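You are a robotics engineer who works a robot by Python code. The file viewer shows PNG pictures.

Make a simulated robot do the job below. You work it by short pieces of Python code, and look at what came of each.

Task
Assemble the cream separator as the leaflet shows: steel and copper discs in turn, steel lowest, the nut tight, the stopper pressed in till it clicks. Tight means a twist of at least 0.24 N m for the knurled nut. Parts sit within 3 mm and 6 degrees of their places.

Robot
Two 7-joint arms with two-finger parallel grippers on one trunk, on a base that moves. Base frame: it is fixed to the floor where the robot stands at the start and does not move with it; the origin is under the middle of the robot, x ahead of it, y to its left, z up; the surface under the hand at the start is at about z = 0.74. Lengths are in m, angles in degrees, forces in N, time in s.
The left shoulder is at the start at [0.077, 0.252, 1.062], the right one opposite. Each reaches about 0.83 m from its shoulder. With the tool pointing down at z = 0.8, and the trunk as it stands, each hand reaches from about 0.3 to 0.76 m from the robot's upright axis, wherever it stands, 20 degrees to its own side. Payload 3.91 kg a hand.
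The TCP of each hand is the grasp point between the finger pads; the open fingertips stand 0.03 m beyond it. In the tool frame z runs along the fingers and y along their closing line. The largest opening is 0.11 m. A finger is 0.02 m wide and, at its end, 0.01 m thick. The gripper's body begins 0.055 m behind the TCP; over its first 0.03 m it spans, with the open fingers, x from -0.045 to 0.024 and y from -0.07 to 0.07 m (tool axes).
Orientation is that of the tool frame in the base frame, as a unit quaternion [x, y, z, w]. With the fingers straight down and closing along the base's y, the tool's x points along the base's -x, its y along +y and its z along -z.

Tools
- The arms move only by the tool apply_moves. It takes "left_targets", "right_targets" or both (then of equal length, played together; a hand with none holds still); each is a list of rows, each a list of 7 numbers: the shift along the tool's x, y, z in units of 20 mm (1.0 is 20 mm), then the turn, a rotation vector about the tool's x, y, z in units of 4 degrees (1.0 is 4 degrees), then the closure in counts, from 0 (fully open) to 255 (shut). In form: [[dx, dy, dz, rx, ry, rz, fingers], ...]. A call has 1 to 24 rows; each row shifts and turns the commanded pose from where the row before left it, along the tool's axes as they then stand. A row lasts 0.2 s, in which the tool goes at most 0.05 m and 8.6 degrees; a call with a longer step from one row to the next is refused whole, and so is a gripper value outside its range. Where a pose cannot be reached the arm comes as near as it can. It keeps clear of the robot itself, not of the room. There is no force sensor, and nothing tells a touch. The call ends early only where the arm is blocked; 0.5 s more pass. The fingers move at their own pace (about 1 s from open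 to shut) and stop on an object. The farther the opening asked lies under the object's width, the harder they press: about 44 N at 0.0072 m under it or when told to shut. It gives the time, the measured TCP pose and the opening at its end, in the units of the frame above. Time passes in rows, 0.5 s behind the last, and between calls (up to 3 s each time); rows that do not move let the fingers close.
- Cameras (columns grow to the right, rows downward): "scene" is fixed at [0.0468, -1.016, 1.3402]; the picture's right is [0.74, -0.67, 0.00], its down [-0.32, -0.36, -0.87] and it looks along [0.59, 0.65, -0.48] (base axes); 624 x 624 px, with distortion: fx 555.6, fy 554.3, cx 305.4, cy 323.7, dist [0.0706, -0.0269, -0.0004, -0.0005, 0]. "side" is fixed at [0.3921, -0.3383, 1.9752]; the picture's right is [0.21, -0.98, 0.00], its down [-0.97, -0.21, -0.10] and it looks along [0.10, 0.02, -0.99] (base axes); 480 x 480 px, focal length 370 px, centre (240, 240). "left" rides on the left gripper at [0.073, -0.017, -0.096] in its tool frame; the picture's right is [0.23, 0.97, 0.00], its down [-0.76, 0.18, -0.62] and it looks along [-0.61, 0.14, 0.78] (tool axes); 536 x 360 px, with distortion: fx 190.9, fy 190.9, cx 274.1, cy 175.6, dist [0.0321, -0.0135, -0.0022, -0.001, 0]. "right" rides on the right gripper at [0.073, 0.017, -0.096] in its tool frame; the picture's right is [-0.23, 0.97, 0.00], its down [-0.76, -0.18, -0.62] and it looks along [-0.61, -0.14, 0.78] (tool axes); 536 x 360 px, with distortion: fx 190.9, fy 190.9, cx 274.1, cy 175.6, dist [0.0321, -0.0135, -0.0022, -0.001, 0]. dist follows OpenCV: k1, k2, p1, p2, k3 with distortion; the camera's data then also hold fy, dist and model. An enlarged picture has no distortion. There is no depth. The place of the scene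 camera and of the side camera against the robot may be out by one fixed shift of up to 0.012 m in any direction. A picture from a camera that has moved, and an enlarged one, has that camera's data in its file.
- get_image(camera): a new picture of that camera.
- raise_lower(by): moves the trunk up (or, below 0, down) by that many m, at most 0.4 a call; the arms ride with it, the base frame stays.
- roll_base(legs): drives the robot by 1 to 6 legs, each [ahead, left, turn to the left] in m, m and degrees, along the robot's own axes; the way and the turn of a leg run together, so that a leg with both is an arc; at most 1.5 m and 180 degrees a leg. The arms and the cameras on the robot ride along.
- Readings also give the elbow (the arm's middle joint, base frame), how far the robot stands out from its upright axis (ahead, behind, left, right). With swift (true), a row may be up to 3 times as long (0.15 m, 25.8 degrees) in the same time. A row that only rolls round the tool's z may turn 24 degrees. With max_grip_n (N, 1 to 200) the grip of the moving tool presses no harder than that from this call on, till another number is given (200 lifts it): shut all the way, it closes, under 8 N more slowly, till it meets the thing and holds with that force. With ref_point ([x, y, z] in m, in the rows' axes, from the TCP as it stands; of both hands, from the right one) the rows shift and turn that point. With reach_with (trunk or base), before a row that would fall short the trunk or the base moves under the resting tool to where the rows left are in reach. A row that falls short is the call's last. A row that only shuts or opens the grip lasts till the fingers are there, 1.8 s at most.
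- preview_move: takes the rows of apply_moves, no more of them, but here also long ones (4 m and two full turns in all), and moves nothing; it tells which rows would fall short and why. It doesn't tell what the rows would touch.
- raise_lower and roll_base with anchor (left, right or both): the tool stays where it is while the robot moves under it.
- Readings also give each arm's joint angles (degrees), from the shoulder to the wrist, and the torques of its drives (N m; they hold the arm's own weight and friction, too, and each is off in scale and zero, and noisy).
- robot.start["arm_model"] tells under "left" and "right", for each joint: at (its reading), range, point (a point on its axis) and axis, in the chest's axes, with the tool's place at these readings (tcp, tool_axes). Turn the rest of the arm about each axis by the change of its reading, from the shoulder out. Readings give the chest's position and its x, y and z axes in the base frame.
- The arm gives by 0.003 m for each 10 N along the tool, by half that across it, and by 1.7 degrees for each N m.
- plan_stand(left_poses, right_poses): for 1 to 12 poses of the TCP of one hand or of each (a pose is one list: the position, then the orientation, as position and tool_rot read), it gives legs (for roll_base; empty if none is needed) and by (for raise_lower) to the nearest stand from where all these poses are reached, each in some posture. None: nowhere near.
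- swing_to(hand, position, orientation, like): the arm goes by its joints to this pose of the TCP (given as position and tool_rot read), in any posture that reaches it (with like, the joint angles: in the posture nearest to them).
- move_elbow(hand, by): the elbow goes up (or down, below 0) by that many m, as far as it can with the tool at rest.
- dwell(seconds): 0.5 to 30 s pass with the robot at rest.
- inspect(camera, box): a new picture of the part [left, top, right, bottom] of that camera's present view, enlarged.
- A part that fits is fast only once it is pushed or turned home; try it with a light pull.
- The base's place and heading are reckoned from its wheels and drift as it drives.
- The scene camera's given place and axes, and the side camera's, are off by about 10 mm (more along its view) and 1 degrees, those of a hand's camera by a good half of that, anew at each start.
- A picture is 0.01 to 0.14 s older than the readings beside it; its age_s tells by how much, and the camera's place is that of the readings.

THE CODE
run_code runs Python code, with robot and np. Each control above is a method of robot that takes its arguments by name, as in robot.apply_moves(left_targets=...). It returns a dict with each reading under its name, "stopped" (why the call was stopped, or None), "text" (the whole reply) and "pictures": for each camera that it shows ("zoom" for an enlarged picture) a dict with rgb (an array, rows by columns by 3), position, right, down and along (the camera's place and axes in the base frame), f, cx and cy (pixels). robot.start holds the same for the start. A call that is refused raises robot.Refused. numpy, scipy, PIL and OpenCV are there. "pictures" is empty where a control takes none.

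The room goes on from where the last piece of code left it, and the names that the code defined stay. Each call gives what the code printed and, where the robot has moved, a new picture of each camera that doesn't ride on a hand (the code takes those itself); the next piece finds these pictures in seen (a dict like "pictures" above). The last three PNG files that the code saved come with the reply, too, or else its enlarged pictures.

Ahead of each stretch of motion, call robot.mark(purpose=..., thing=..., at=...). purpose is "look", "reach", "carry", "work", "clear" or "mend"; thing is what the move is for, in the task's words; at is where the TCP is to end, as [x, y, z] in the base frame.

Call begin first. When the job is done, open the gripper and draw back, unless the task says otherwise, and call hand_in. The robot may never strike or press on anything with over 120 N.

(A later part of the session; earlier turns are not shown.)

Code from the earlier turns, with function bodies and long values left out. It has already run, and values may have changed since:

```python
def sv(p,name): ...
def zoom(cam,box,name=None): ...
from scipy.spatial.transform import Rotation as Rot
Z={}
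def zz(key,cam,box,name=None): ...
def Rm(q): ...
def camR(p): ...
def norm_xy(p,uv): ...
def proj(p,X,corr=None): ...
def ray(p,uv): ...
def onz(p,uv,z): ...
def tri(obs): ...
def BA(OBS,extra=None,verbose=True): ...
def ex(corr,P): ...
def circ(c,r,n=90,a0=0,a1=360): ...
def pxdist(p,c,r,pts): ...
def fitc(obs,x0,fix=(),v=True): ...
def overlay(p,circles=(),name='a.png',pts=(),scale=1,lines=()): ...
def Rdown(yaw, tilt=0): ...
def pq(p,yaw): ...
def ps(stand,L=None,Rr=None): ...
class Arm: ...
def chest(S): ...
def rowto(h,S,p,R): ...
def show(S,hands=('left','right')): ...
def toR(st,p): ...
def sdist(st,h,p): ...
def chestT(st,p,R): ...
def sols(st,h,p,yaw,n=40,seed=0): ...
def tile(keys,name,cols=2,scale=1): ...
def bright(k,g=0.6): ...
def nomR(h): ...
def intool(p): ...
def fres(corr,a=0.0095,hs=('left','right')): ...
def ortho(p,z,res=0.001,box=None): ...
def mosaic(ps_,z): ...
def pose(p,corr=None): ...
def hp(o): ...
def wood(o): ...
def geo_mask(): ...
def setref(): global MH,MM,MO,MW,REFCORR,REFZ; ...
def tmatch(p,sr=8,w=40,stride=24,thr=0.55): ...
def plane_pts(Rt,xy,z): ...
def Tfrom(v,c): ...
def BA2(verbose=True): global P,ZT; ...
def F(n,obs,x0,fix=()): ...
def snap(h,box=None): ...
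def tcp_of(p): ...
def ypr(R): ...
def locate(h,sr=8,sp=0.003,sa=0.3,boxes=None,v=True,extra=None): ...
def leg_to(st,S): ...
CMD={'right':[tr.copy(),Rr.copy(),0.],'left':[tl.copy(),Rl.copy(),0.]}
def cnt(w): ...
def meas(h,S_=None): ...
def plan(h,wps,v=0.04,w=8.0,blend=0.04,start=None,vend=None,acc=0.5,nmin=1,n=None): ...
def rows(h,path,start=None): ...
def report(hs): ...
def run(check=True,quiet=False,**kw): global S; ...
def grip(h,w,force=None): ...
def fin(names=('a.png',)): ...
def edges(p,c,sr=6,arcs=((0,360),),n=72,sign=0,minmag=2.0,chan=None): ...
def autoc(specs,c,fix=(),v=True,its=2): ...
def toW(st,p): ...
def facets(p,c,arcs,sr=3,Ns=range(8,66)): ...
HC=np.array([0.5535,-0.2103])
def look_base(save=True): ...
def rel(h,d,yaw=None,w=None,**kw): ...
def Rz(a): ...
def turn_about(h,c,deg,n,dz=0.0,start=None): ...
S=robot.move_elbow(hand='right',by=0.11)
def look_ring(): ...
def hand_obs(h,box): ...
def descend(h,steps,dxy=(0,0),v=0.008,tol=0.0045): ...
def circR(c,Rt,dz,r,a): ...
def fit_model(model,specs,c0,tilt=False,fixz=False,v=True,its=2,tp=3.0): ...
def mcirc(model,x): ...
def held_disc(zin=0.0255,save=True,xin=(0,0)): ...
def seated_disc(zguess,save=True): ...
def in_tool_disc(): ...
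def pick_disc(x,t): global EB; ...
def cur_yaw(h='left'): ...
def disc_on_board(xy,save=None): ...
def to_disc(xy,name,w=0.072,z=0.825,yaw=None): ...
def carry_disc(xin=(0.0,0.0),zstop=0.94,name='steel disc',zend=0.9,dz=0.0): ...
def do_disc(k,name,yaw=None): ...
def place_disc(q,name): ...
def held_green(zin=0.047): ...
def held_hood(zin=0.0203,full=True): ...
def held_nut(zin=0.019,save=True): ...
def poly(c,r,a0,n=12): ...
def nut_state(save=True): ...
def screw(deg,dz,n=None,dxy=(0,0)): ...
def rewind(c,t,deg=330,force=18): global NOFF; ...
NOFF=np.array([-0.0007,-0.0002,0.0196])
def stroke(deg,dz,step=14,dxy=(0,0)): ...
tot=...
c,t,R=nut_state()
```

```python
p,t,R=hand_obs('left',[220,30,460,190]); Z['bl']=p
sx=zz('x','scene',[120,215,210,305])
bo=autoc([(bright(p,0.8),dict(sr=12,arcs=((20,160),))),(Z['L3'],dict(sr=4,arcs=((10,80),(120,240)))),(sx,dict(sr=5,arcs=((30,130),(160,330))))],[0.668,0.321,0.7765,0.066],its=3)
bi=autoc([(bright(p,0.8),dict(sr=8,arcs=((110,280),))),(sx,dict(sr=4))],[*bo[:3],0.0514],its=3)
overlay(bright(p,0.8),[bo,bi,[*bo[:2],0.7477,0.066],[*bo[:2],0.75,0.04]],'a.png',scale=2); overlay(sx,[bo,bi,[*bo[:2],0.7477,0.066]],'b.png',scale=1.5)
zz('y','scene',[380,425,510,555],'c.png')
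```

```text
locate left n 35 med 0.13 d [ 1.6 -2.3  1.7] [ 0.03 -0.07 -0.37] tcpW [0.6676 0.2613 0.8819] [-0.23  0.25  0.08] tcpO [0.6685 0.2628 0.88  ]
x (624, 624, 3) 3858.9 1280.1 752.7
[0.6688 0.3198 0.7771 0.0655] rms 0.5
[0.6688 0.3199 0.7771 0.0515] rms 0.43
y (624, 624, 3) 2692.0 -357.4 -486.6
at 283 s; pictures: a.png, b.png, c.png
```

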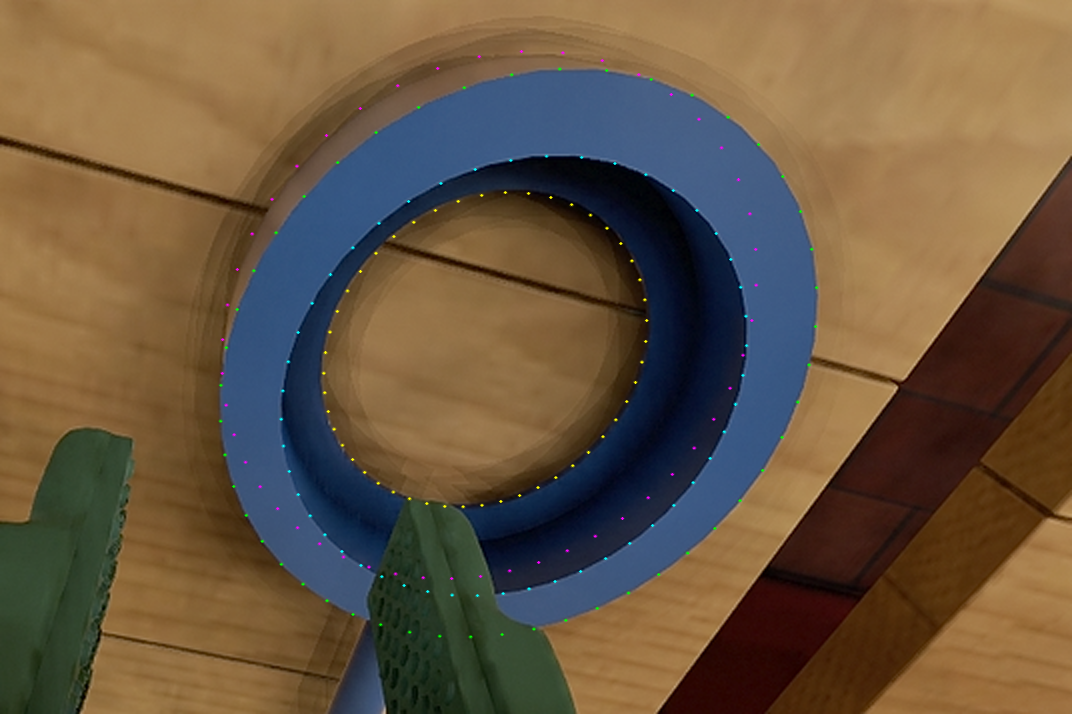

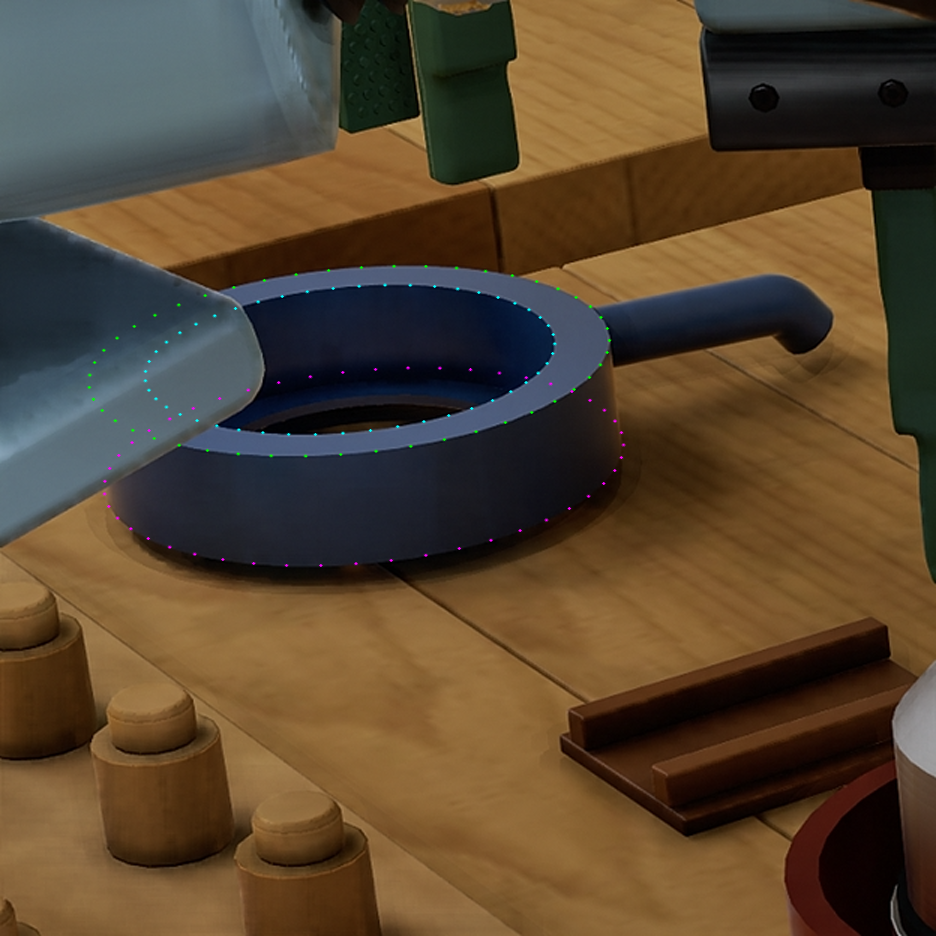

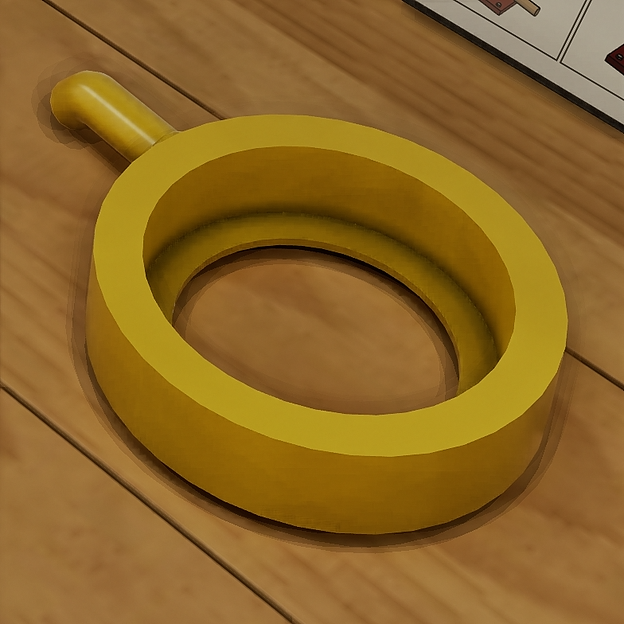

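```python
BLU=np.array([0.6688,0.3198,0.7771])
def az(P_,c): return np.degrees(np.arctan2(P_[1]-c[1],P_[0]-c[0]))
for k,uv in [('T5',(114,210)),('T5',(129,166)),('L3',(377,192)),('L3',(360,219))]: print(k,az(onz(Z[k],uv,0.761),BLU).round(1),onz(Z[k],uv,0.761))
print('bend',tri([('T5',(129,166)),('L3',(360,219)),('S8',(520,168))]))
robot.mark(purpose='clear',thing='knurled nut',at=[0.70,-0.47,1.08])
p0,R0,g0=CMD['right']; g=cnt(0.05)
pa=[(p0+[0,0,0.001],Rz(0.4)@R0,cnt(0.04)),(p0+[0,0,0.001],Rz(0.6)@R0,g),(p0+[0,0,0.001],Rz(0.6)@R0,g)]
pa+=plan('right',[((*p0[:2],1.03),None,None),((0.70,-0.47,1.08),20,0.04)],start=pa[-1],blend=0.035)
run(right=pa)
robot.mark(purpose='reach',thing='blue spout ring',at=[0.6688,0.2613,0.789])
T,t,R=locate('left'); c0=CMD['left'][0]; d=np.r_[BLU[:2]+[0,-0.0583],0.789]-t
run(left=plan('left',[(c0+[*d[:2],d[2]*0.5],None,0.03),(c0+d,None,0.028)],v=0.025,blend=0.02))
RING=[(0.0,0.0655),(0.0,0.0515),(-0.027,0.040)]
def ring_in_tool(h,side,c0=None,save=True):
    """side: +1 if the ring's centre lies toward the tool's +y"""
    box=[220,20,520,220] if side>0 else [20,20,320,220]
    p=intool(snap(h,box)); p['T']=(Rdown(0),np.array([0,0,1.0])); p=bright(p,0.8)
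    a=(lambda a0,a1:(a0,a1)) if side>0 else (lambda a0,a1:(-a1,-a0))
    c0=np.array([0,side*0.0583,1-0.012]) if c0 is None else c0
    x=fit_model(RING,[(p,0,(a(20,130),),10),(p,1,(a(95,240),),10)],c0,tilt=True,its=3)
    q=Rdown(0).T@(x[:3]-[0,0,1]); print('  ring in tool',(q*1e3).round(1),'tilt',np.degrees(x[3:]).round(1))
    if save: overlay(p,mcirc(RING,x),'a.png',scale=2)
    return q,x
q,x=ring_in_tool('left',1)
zz('nut','scene',[199,244,251,296],'b.png')
```

```text
T5 0.9 [0.7419 0.3209 0.761 ]
T5 -1.0 [0.7917 0.3176 0.761 ]
L3 0.3 [0.7467 0.3203 0.761 ]
L3 -0.5 [0.7884 0.3187 0.761 ]
bend [0.7925 0.3185 0.7602]
right t 286.4 pos [ 0.6976 -0.4705  1.0786] err mm [-2.4 -0.5 -1.4] ypr [19.9  0.1  0.2] w 0.0407 q [ 137.   65. -102.   96.  101.  -97.   19.] el [ 0.44 -0.64  1.23]
locate left n 35 med 0.16 d [ 1.5 -2.1  1.7] [ 0.01 -0.08 -0.38] tcpW [0.6675 0.2615 0.8818] [-0.23  0.27  0.06] tcpO [0.6684 0.2628 0.8801]
left t 288.3 pos [0.6683 0.2644 0.7869] err mm [ 1.   2.4 -0.3] ypr [0.  0.2 0.1] w 0.0291 q [  99.   44.  -99.   76.  -96.   68. -154.] el [0.4  0.36 1.09]
  fit [0.0001 0.0585 0.9887] tilt [-0.1  0.1] med 0.13 n 44
  ring in tool [-0.1 58.5 11.3] tilt [-0.1  0.1]
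nut (624, 624, 3) 6662.6 1273.3 955.4
at 288 s; pictures: scene, side, a.png, b.png
```

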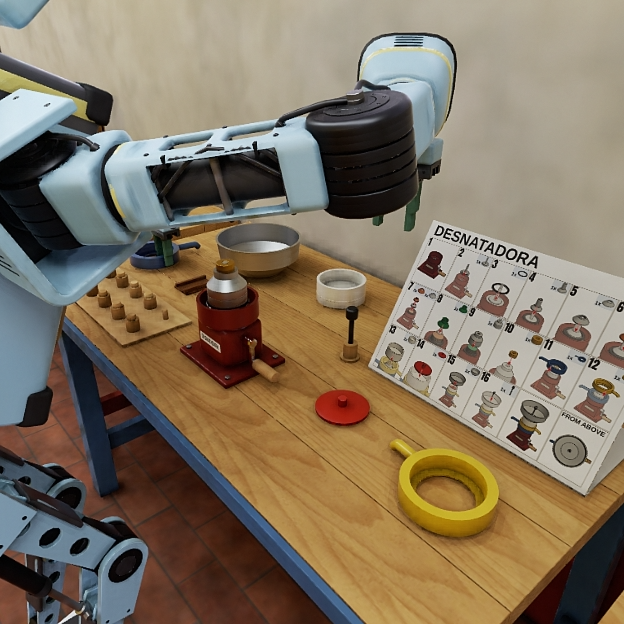

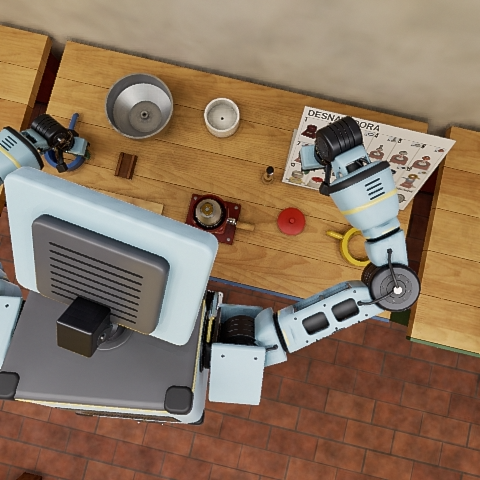

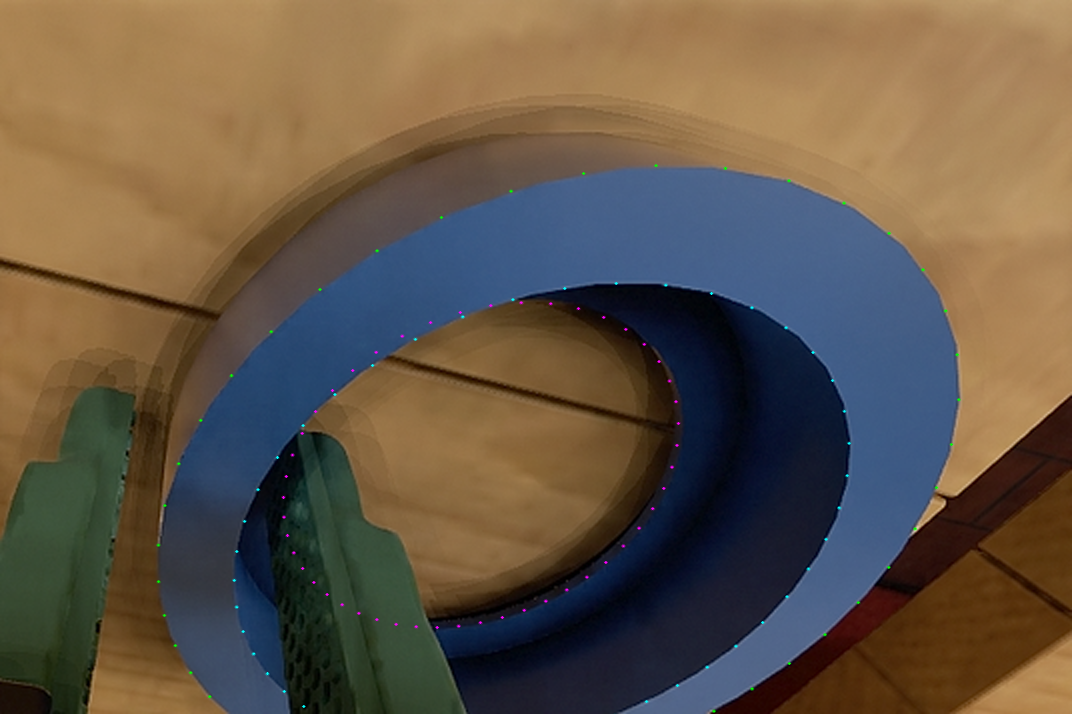

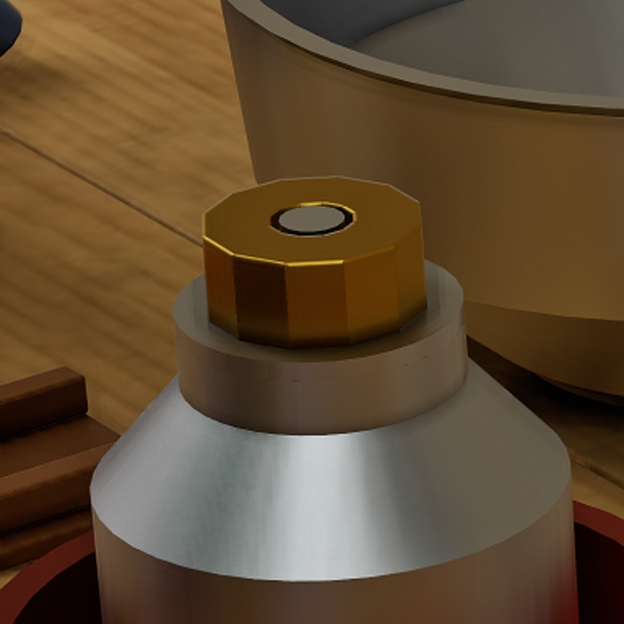

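```python
grip('left',0.0,force=44)
q,x=ring_in_tool('left',1,save=False)
YB=89.6
robot.mark(purpose='carry',thing='blue spout ring',at=[0.612,-0.21,0.915])
c0=CMD['left'][0]; EH2=np.array([0.002,0.003,0.0005]); tg=HC-(Rdown(YB)@q)[:2]-EH2[:2]
pa=plan('left',[((*c0[:2],0.88),None,None),((0.625,-0.03,1.015),60,None),((*tg,1.02),YB,None),((*tg,0.975),None,None)],blend=[0.05,0.08,0.015],v=0.035)
print(len(pa),[(round(np.hypot(*((p_+R_@q)[:2]-HC)),3),round(p_[2],3)) for p_,R_,_ in pa[-10:]])
run(left=pa)
def held_ring(h,q,side,model=RING,sarcs=None,zs=-0.02,w=50):
    box=[220,20,520,220] if side>0 else [20,20,320,220]
    p,t,R=hand_obs(h,box); p=bright(p,0.8); Y=cur_yaw(h); c0=t+R@q
    a=(lambda a0,a1:(Y+a0,Y+a1)) if side>0 else (lambda a0,a1:(Y-a1,Y-a0))
    u,v=proj(Z['scene'],c0+[0,0,zs])[0]; sx=snap('scene',[int(u-w),int(v-w),int(u+w),int(v+w)])
    specs=[(p,0,(a(20,130),),10),(p,1,(a(95,240),),10)]
    if sarcs: specs+=[(sx,0,sarcs,4),(sx,1,sarcs,4)]
    x=fit_model(model,specs,c0,tilt=True,its=3)
    Rt=Rot.from_rotvec([x[3],x[4],0]).as_matrix(); bot=x[:3]+Rt@[0,0,-0.035]
    overlay(p,mcirc(model,x),'a.png',scale=2); overlay(sx,mcirc(model,x),'b.png',scale=1.5)
    print('  held: in tool',(R.T@(x[:3]-t)*1e3).round(1),'bottom-HC mm',((bot[:2]-HC)*1e3).round(2),'top z',x[2].round(4),'err',((t-CMD[h][0])*1e3).round(1))
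    return x,bot,t,R
x,bot,t,R=held_ring('left',q,1,sarcs=((110,310),))
```

```text
left t 288.8 pos [0.6683 0.2645 0.7869] err mm [ 1.   2.5 -0.3] ypr [0.1 0.2 0.1] w 0.014 q [  99.   44.  -99.   76.  -96.   68. -154.] el [0.4  0.36 1.09]
  fit [0.0005 0.058  0.9888] tilt [-0.1  0.2] med 0.11 n 44
  ring in tool [-0.5 58.  11.2] tilt [-0.1  0.2]
21 [(0.242, 1.0), (0.204, 1.008), (0.164, 1.014), (0.125, 1.017), (0.085, 1.018), (0.045, 1.019), (0.007, 1.019), (0.004, 0.997), (0.004, 0.981), (0.004, 0.975)]
left t 293.7 pos [ 0.6126 -0.212   0.9751] err mm [3.1 2.2 0.1] ypr [89.8  0.2 -0.2] w 0.0139 q [116. -11. -93.  73. -87.  87. -14.] el [0.51 0.08 1.17]
locate left n 92 med 0.12 d [ 2.3 -2.   1.9] [-0.09  0.13 -0.24] tcpW [ 0.6142 -0.2135  0.9775] [89.64  0.08 -0.16] tcpO [ 0.6144 -0.2127  0.9756]
  fit [ 0.5554 -0.2127  0.965 ] tilt [-0.3  0.2] med 0.31 n 123
  held: in tool [-0.5 58.8 12.4] bottom-HC mm [ 1.81 -2.6 ] top z 0.965 err [4.6 0.6 2.5]
at 294 s; pictures: scene, side, a.png, b.png
```

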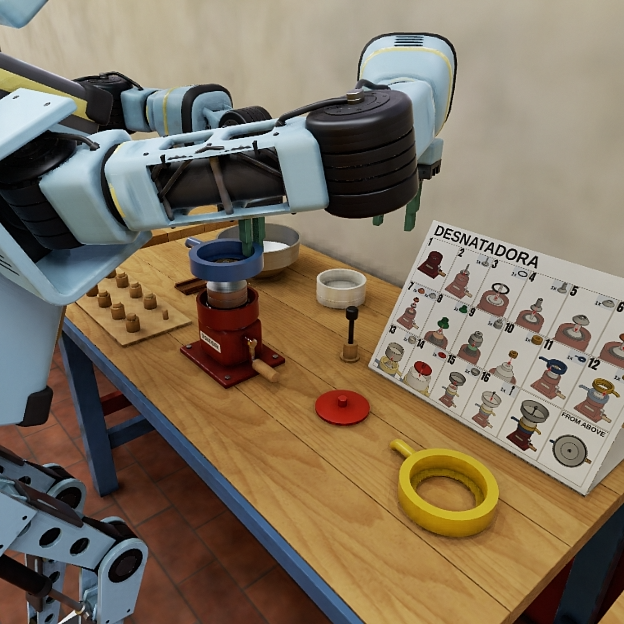

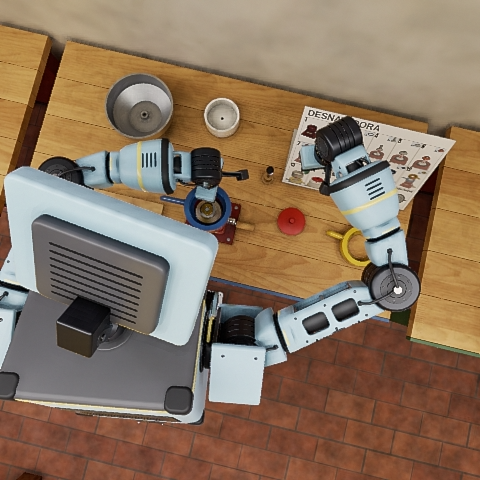

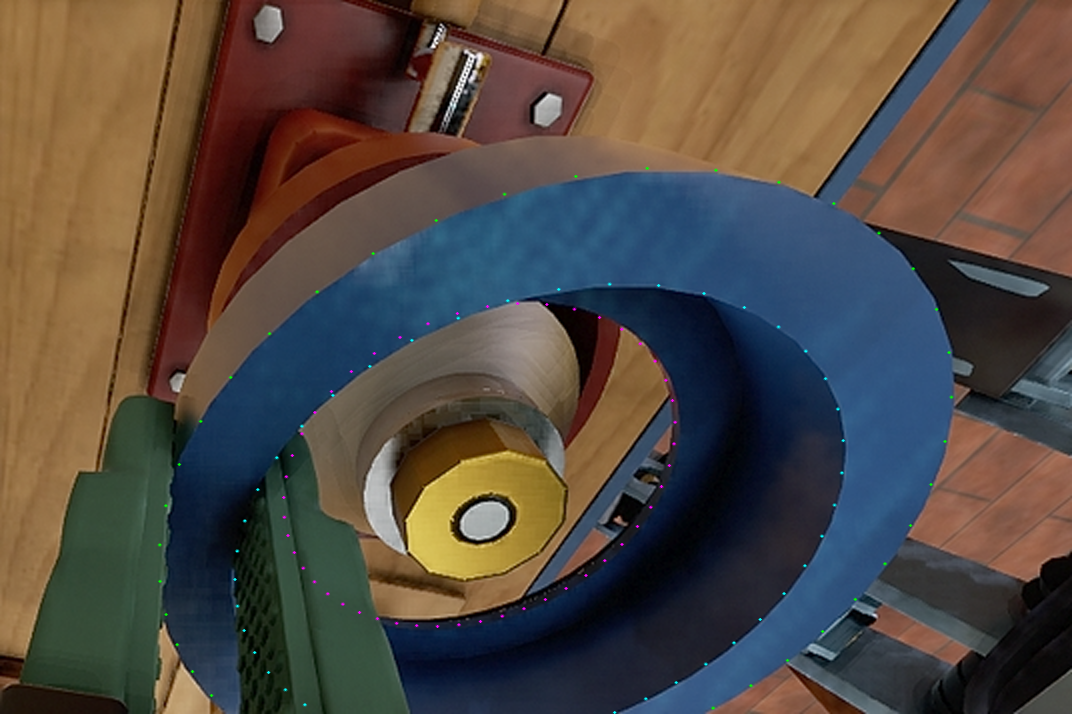

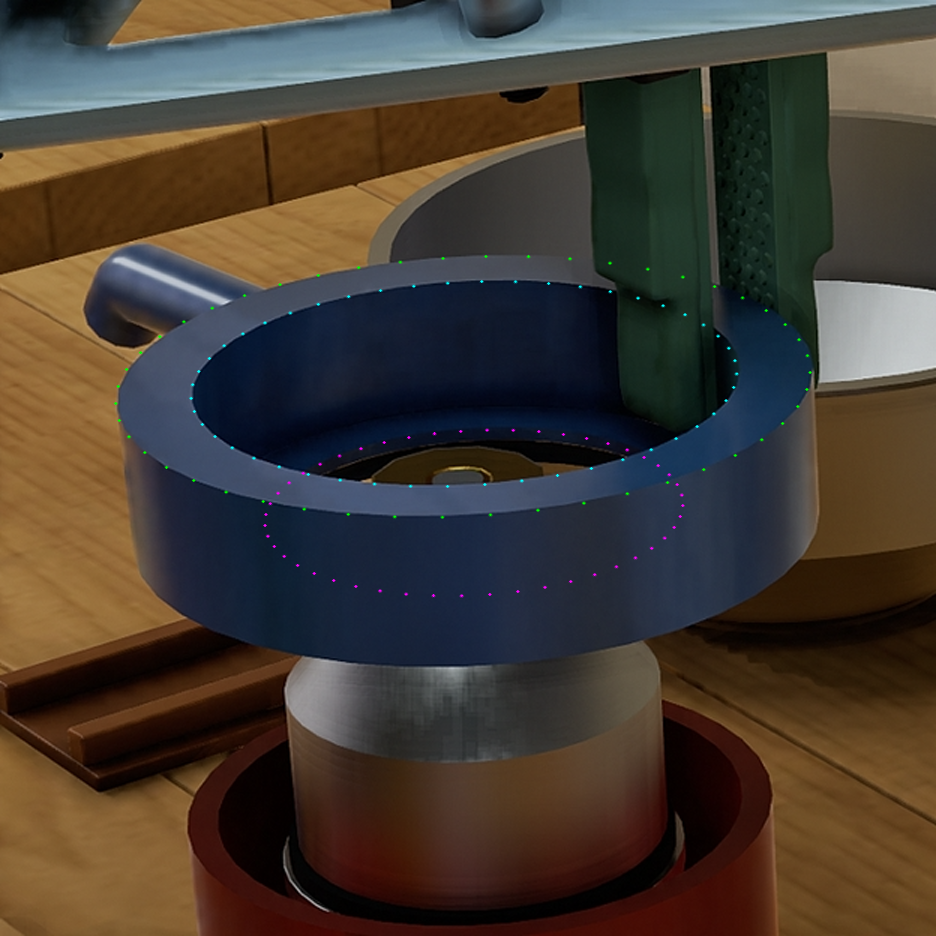

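```python
q=R.T@(x[:3]-t); d=HC-bot[:2]; c0=CMD['left'][0]
run(left=plan('left',[(c0+[*d,-0.012],None,None),(c0+[*d,0.915-x[2]],None,None)],v=0.012,blend=0.008))
x,bot,t,R=held_ring('left',q,1,sarcs=((110,310),))
def spout_check(c,azim,zs,L,name='c.png'):
    e=np.array([np.cos(np.radians(azim)),np.sin(np.radians(azim)),0]); n=np.array([-e[1],e[0],0]); c=np.r_[c[:2],zs]
    u,v=proj(Z['side'],c+e*0.05)[0]; ps_=snap('side',[int(u-42),int(v-42),int(u+42),int(v+42)])
    overlay(ps_,[[*c[:2],zs+0.017,0.0655]],name,scale=2,lines=[(c+e*0.066+n*s_,c+e*L+n*s_) for s_ in(0.0095,-0.0095)]); return ps_
ps_=spout_check(x,89.0,x[2]-0.017,0.14)
```

```text
left t 295.3 pos [ 0.6094 -0.2092  0.9239] err mm [ 1.7  2.4 -1.1] ypr [89.8  0.2 -0.2] w 0.0139 q [112. -10. -97.  74. -90.  83. -14.] el [0.51 0.08 1.15]
locate left n 84 med 0.17 d [ 2.7 -1.6  1.3] [-0.06  0.06 -0.23] tcpW [ 0.6106 -0.2109  0.9271] [89.63  0.19 -0.1 ] tcpO [ 0.6104 -0.2105  0.9258]
  fit [ 0.552  -0.2099  0.9148] tilt [-0.3 -0.1] med 0.16 n 124
  held: in tool [-0.6 58.6 12.1] bottom-HC mm [-1.43  0.18] top z 0.9148 err [2.9 0.6 2.1]
at 295 s; pictures: scene, side, a.png, b.png, c.png
```

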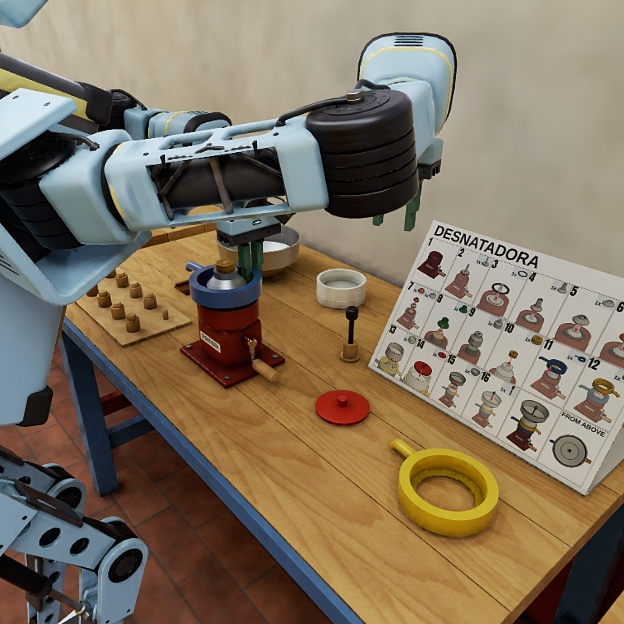

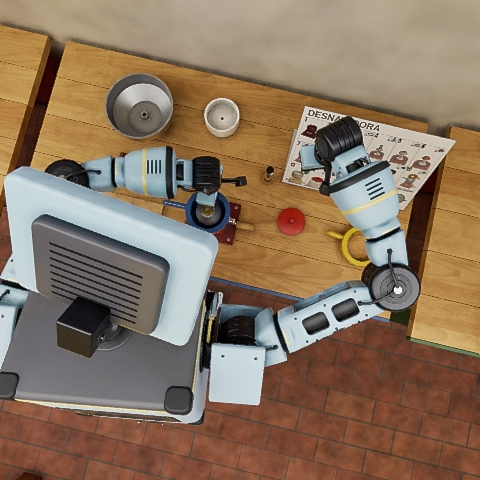

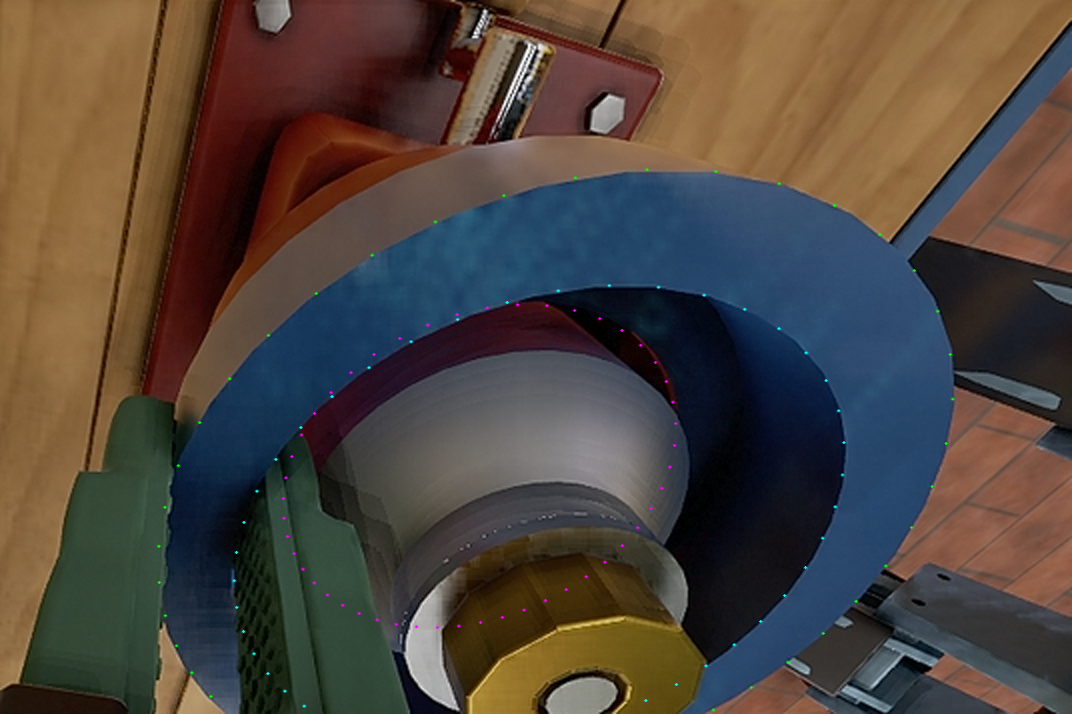

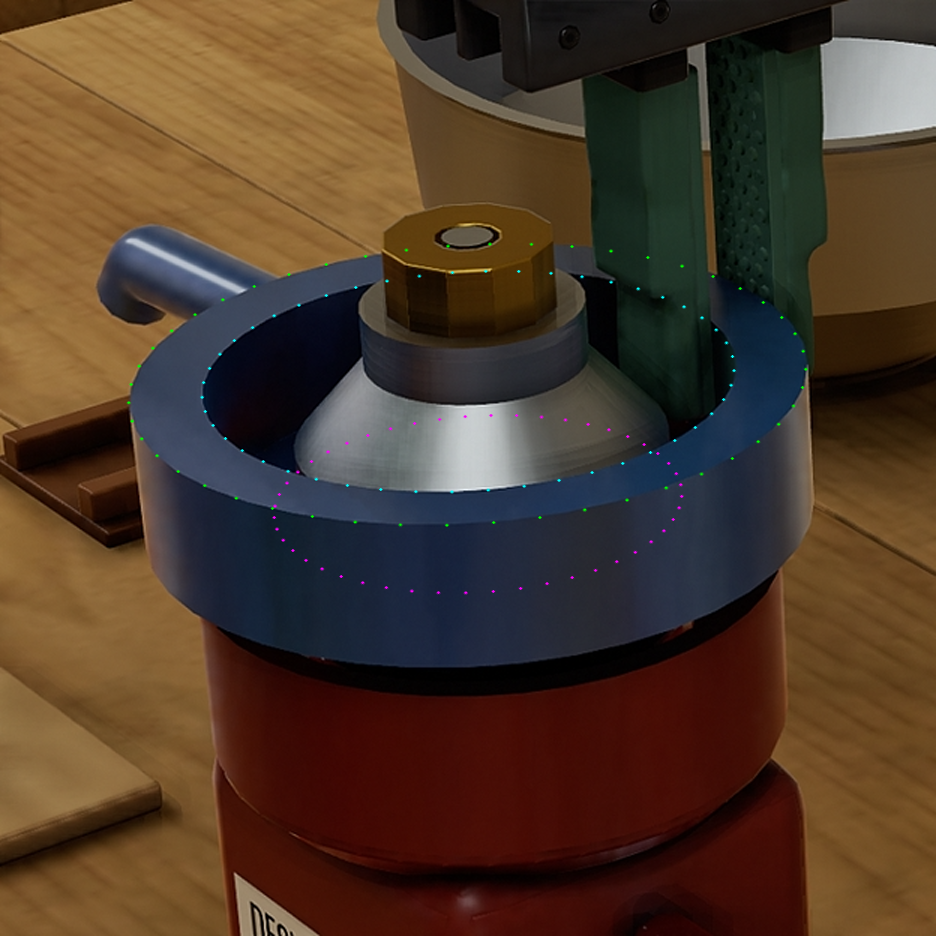

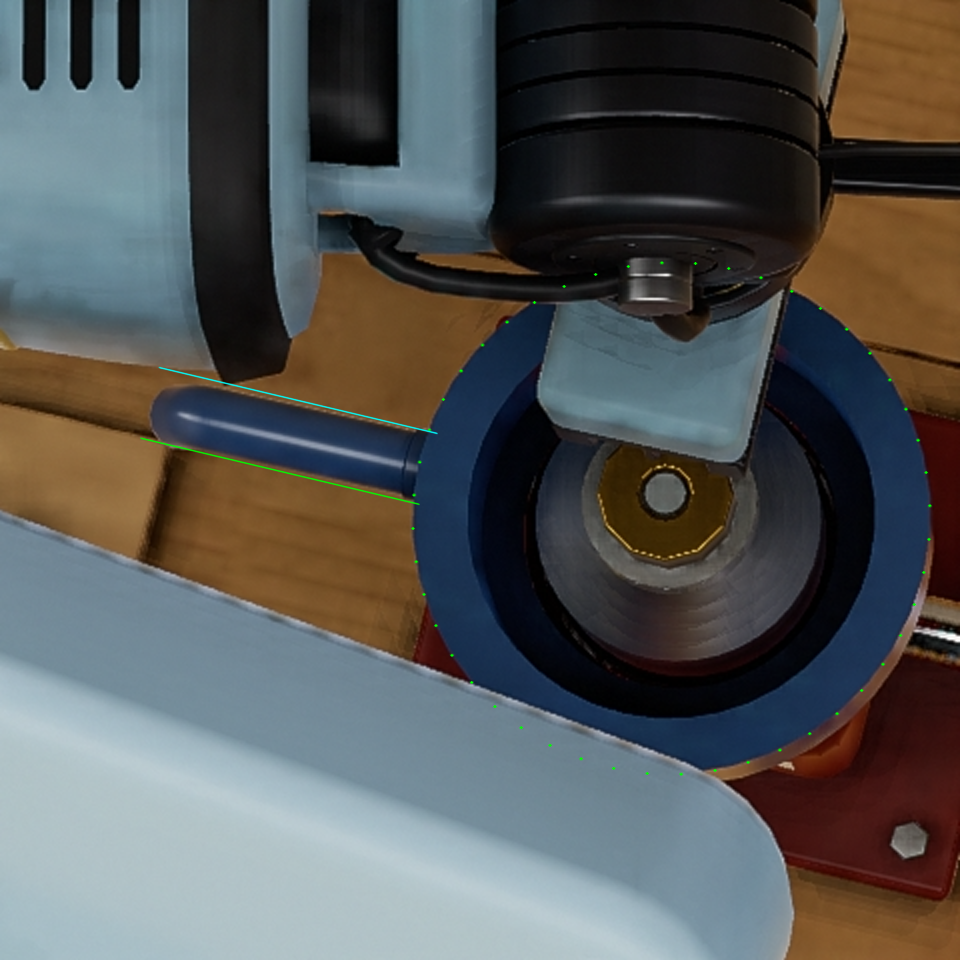

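```python
d=0.8*(HC-bot[:2]); c0=CMD['left'][0]
run(left=plan('left',[(c0+[*d,-0.002],None,None),(c0+[*d,0.9025-x[2]],None,None)],v=0.004,blend=0.0015))
x,bot,t,R=held_ring('left',q,1,sarcs=((110,310),))
```

```text
left t 296.8 pos [ 0.6106 -0.209   0.9145] err mm [1.7 2.7 1.8] ypr [89.7 -0.1  0.2] w 0.0139 q [111. -11. -97.  73. -91.  83. -14.] el [0.51 0.08 1.14]
locate left n 80 med 0.14 d [ 2.  -0.7  1.9] [-0.14  0.09 -0.1 ] tcpW [ 0.6125 -0.211   0.9164] [89.58 -0.05  0.11] tcpO [ 0.6132 -0.2113  0.9146]
  fit [ 0.5539 -0.2099  0.9045] tilt [-0.   0.2] med 0.19 n 124
  held: in tool [-0.6 58.6 12. ] bottom-HC mm [0.3  0.34] top z 0.9045 err [3.7 0.7 3.7]
at 297 s; pictures: scene, side, a.png, b.png
```

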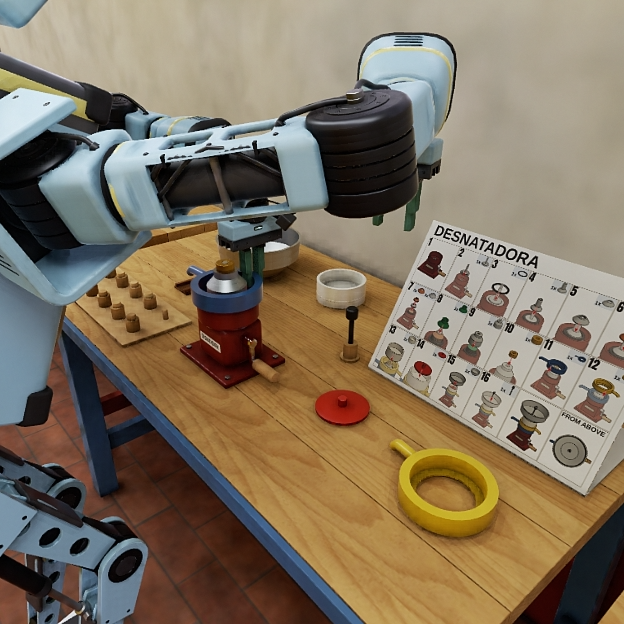

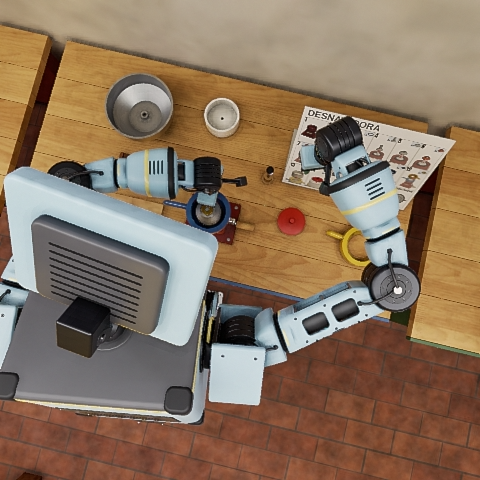

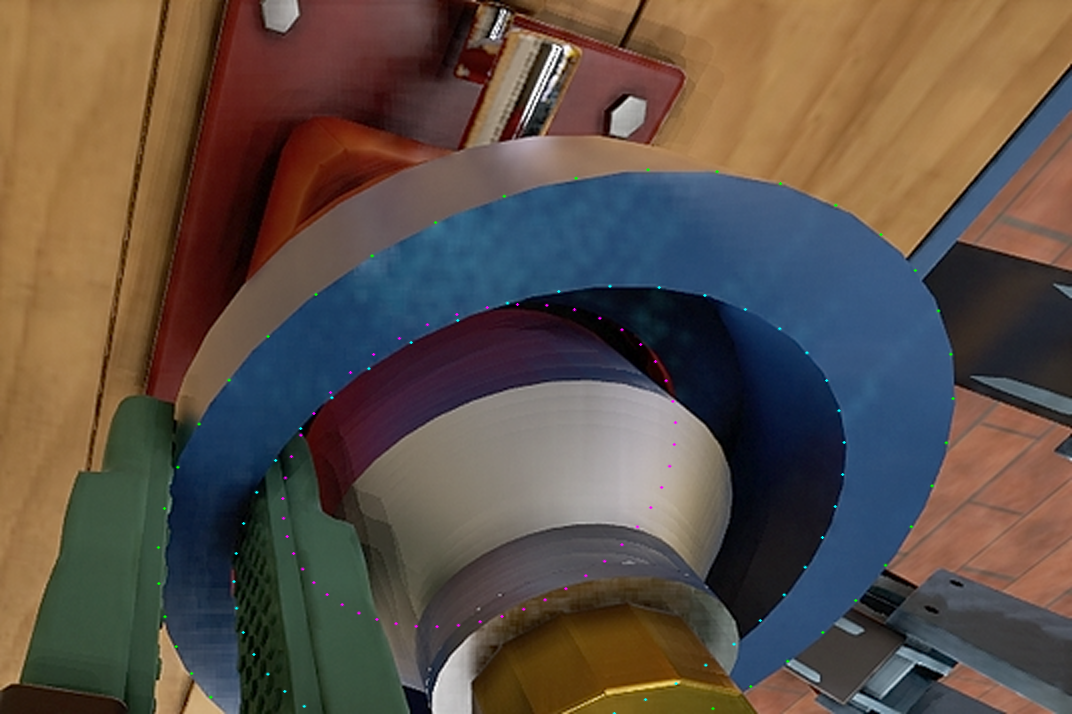

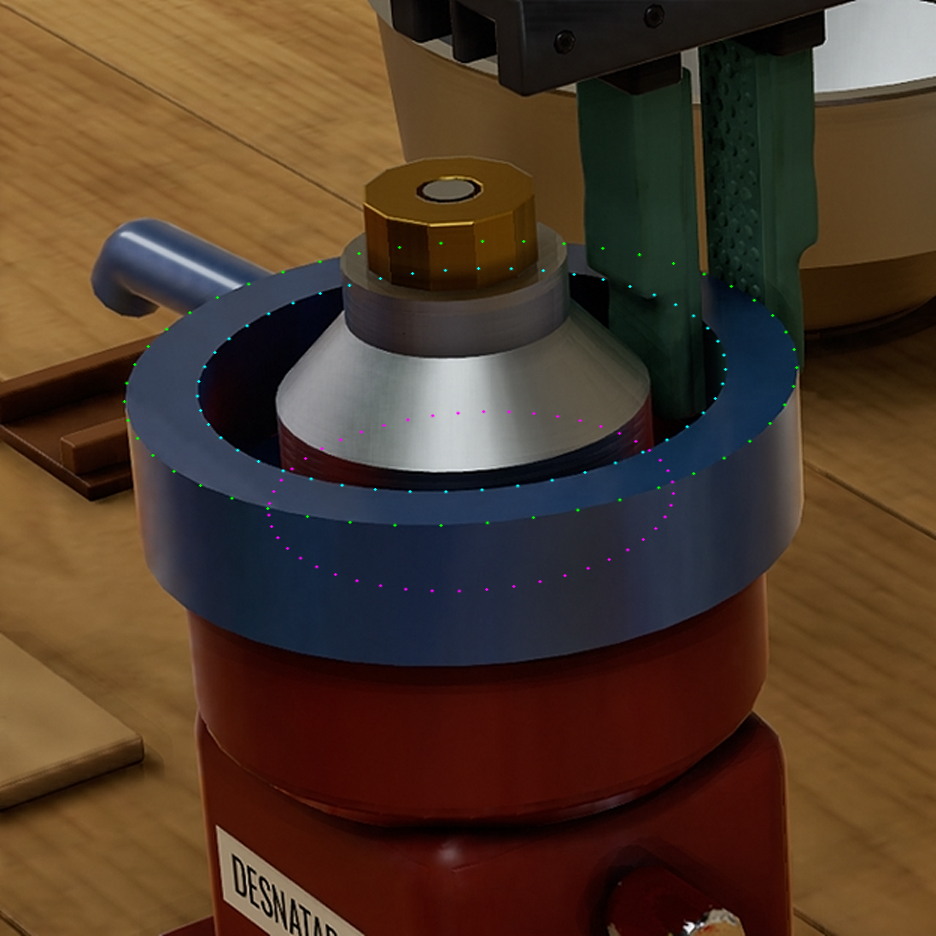

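```python
ye=autoc([(Z['y'],dict(sr=5,arcs=((150,430),))),(Z['T4'],dict(sr=3,arcs=((-150,30),)))],[0.5694,-0.7101,0.777,0.0655])
yi=autoc([(Z['y'],dict(sr=5)),(Z['T4'],dict(sr=3))],[*ye[:3],0.0515])
YEL=(ye[:3]+yi[:3])/2
bend=tri([('T4',(237,138)),('y',(80,92)),('S4',(333,246))]); print('bend',bend,az(bend,YEL),[az(onz(Z['T4'],uv,0.7602),YEL).round(1) for uv in[(237,138),(284,156)]])
robot.mark(purpose='clear',thing='blue spout ring',at=[0.612,-0.21,1.0])
p0,R0,g0=CMD['left']; g=cnt(0.0195)
run(check=False,left=[(p0+[0,0,0.0015],R0,255.),(p0+[0,0,0.0015],R0,g),(p0+[0,0,0.0015],R0,g)])
SPY=az(bend,YEL); YP=SPY-90; print('pick yaw',YP)
gp=YEL[:2]-0.0583*np.array([np.cos(np.radians(SPY)),np.sin(np.radians(SPY))])
robot.mark(purpose='reach',thing='yellow spout ring',at=[*map(float,gp),0.789])
c0=CMD['left'][0]
pl=plan('left',[((*c0[:2],0.935),None,None),((*c0[:2],1.02),None,0.03),((0.68,0.07,1.02),150,0.04)],blend=[0.001,0.04],v=0.035,acc=0.3)
pr=plan('right',[((0.60,-0.72,0.95),YP+5,0.03),((*gp,0.88),YP,0.03),((*gp,0.83),YP,0.03)],blend=[0.08,0.02])
print(len(pl),len(pr)); run(left=pl,right=pr)
p,t,R=hand_obs('right',[220,20,520,220]); p=bright(p,0.8); Y=cur_yaw('right')
x=fit_model(RING,[(p,0,((Y+10,Y+60),(Y+110,Y+170)),12),(p,1,((Y+95,Y+240),),12)],YEL,its=3)
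overlay(p,mcirc(RING,x),'a.png',scale=2); print('err',t-CMD['right'][0])
ps_=spout_check(np.r_[HC,0],89.0,0.9045-0.017,0.14)
```

```text
[ 0.5695 -0.7097  0.7768  0.0656] rms 0.2
[ 0.5696 -0.7097  0.7767  0.0517] rms 0.27
bend [ 0.5929 -0.6008  0.7565] 77.91597840701051 [78.7, 77.0]
left t 297.7 pos [ 0.6101 -0.2088  0.9142] err mm [1.2 2.9 0. ] ypr [89.7  0.   0.2] w 0.0191 q [111. -11. -97.  73. -91.  83. -14.] el [0.51 0.08 1.14]
pick yaw -12.084021592989487
16 14
left t 301.4 pos [0.6816 0.0719 1.0201] err mm [1.6 1.9 0.1] ypr [150.5   0.4   0. ] w 0.0399 q [121.  28. -93.  87. -84.  91.  21.] el [0.46 0.29 1.2 ]
right t 301.4 pos [ 0.5546 -0.7673  0.8307] err mm [-2.7 -0.6  0.7] ypr [-12.2   0.1  -0.1] w 0.0303 q [ 125.   98. -125.   83.   91.  -66.    6.] el [ 0.28 -0.71  1.14]
locate right n 14 med 0.08 d [-1.   2.   2.9] [-0.01 -0.   -0.  ] tcpW [ 0.554  -0.7657  0.8326] [-12.14  -0.06  -0.12] tcpO [ 0.5576 -0.7689  0.8297]
  fit [ 0.5691 -0.7098  0.7773] tilt [0. 0.] med 0.1 n 53
err [-0.0033  0.001   0.0026]
at 301 s; pictures: scene, side, a.png, c.png
```

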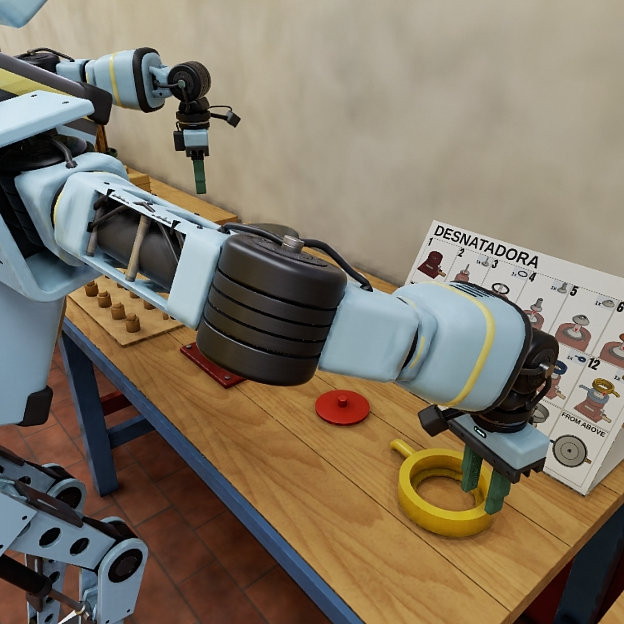

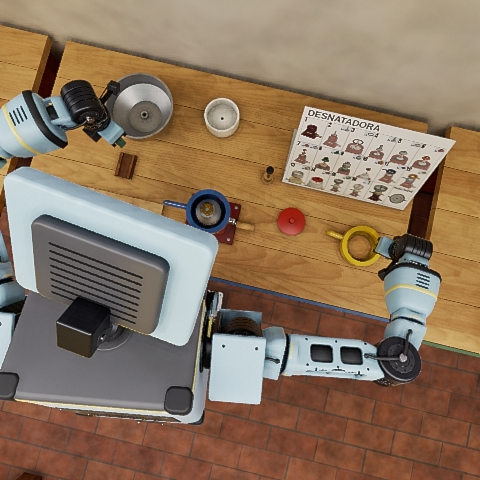

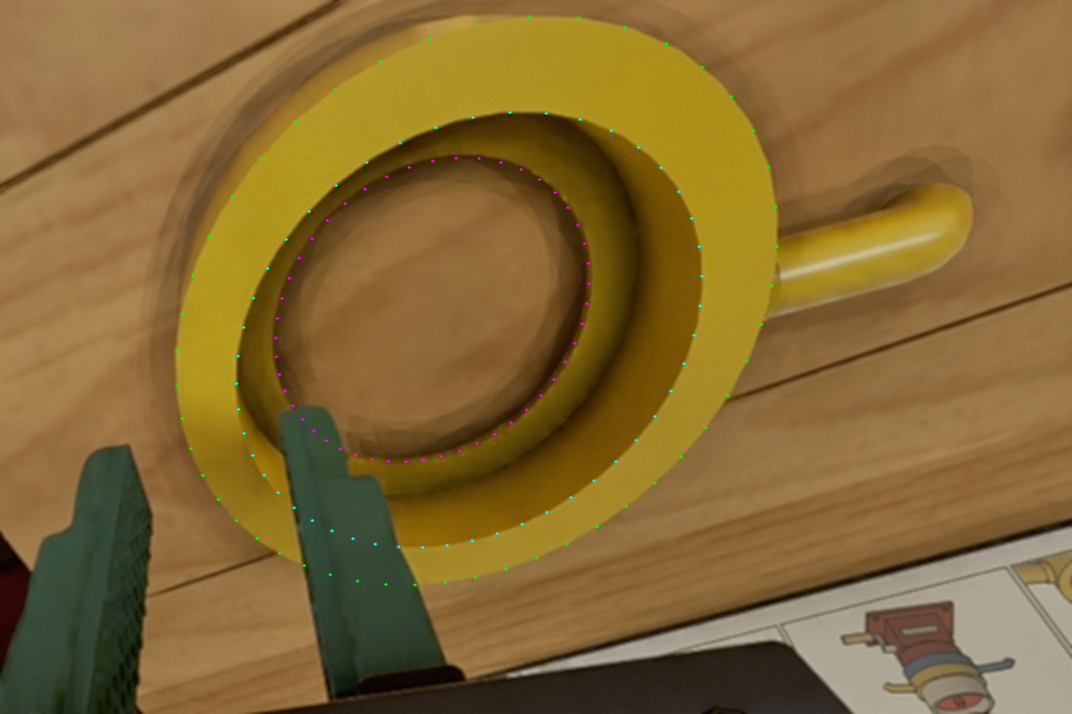

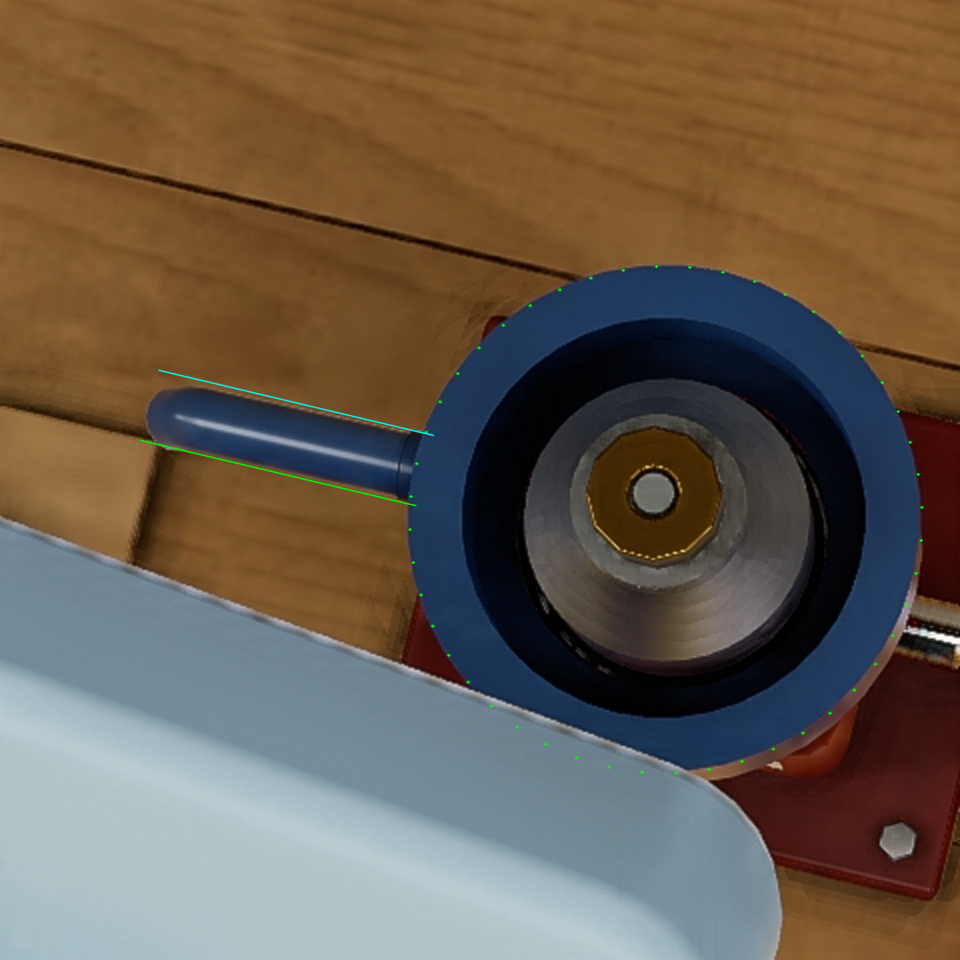

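```python
gp=x[:2]-0.0583*np.array([np.cos(np.radians(SPY)),np.sin(np.radians(SPY))])
c0=CMD['right'][0]; d=np.r_[gp,x[2]+0.0118]-t
run(right=plan('right',[(c0+[*d[:2],d[2]*0.3],None,None),(c0+d,None,0.028)],v=0.015,blend=0.008))
q,x_=ring_in_tool('right',1,save=False)
assert abs(q[0])<0.003 and abs(q[1]-0.0583)<0.003
grip('right',0.0,force=44)
q,x_=ring_in_tool('right',1,save=False)
YY=179.0
robot.mark(purpose='carry',thing='yellow spout ring',at=[0.5545,-0.152,0.945])
c0=CMD['right'][0]; ER=np.array([-0.001,-0.0015,0.0]); tg=HC-(Rdown(YY)@q)[:2]-ER[:2]
pa=plan('right',[((*c0[:2],0.85),None,None),((0.63,-0.58,1.0),60,None),((0.62,-0.33,1.02),135,None),((*tg,1.022),YY,None),((*tg,0.985),None,None)],blend=[0.03,0.1,0.08,0.015],v=0.04,w=8.4)
print(len(pa),[(round(np.hypot(*((p_+R_@q)[:2]-HC)),3),round(p_[2],3),(p_+R_@[0,0.18,0])[:2].round(2).tolist()) for p_,R_,_ in pa[4::2]])
run(right=pa)
x,bot,t,R=held_ring('right',q,1,sarcs=((150,330),))
ps_=spout_check(x,-91.0,x[2]-0.019,0.125)
```

```text
right t 302.9 pos [ 0.5571 -0.7699  0.7864] err mm [-3.1 -2.1 -0.1] ypr [-12.2   0.1  -0. ] w 0.0287 q [ 120.   92. -131.   78.   98.  -56.    4.] el [ 0.31 -0.71  1.15]
  fit [-0.0002  0.0583  0.9889] tilt [0.1 0.1] med 0.15 n 53
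  ring in tool [ 0.2 58.3 11.1] tilt [0.1 0.1]
right t 303.5 pos [ 0.5572 -0.7698  0.7864] err mm [-3.  -2.  -0.1] ypr [-12.2   0.1  -0. ] w 0.0141 q [ 120.   92. -131.   78.   98.  -56.    4.] el [ 0.31 -0.71  1.15]
  fit [0.0009 0.0579 0.9888] tilt [0.1 0.1] med 0.14 n 53
  ring in tool [-0.9 57.9 11.2] tilt [0.1 0.1]
28 [(0.443, 0.896, [0.55, -0.53]), (0.405, 0.93, [0.52, -0.51]), (0.371, 0.962, [0.49, -0.49]), (0.337, 0.986, [0.47, -0.48]), (0.301, 1.001, [0.45, -0.48]), (0.264, 1.009, [0.45, -0.48]), (0.226, 1.013, [0.45, -0.48]), (0.185, 1.017, [0.47, -0.47]), (0.138, 1.02, [0.5, -0.44]), (0.081, 1.021, [0.52, -0.4]), (0.019, 1.022, [0.54, -0.35]), (0.002, 0.992, [0.55, -0.33])]
right t 309.9 pos [ 0.5559 -0.1518  0.9856] err mm [-0.5 -0.9  0.6] ypr [179.1   0.    0.2] w 0.014 q [124.  28. -98. 118.  96. -83. -81.] el [ 0.57 -0.46  1.21]
locate right n 33 med 0.24 d [ 1.4 -2.7  1.1] [ 0.07 -0.04 -0.02] tcpW [ 0.5572 -0.1532  0.9862] [179.09   0.04   0.27] tcpO [ 0.5584 -0.1518  0.9852]
  fit [ 0.5553 -0.2114  0.9741] tilt [0.  0.1] med 0.13 n 123
  held: in tool [-1.  58.3 11.8] bottom-HC mm [ 1.76 -1.09] top z 0.9741 err [ 0.8 -2.3  1.2]
at 310 s; pictures: scene, side, a.png, b.png, c.png
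```

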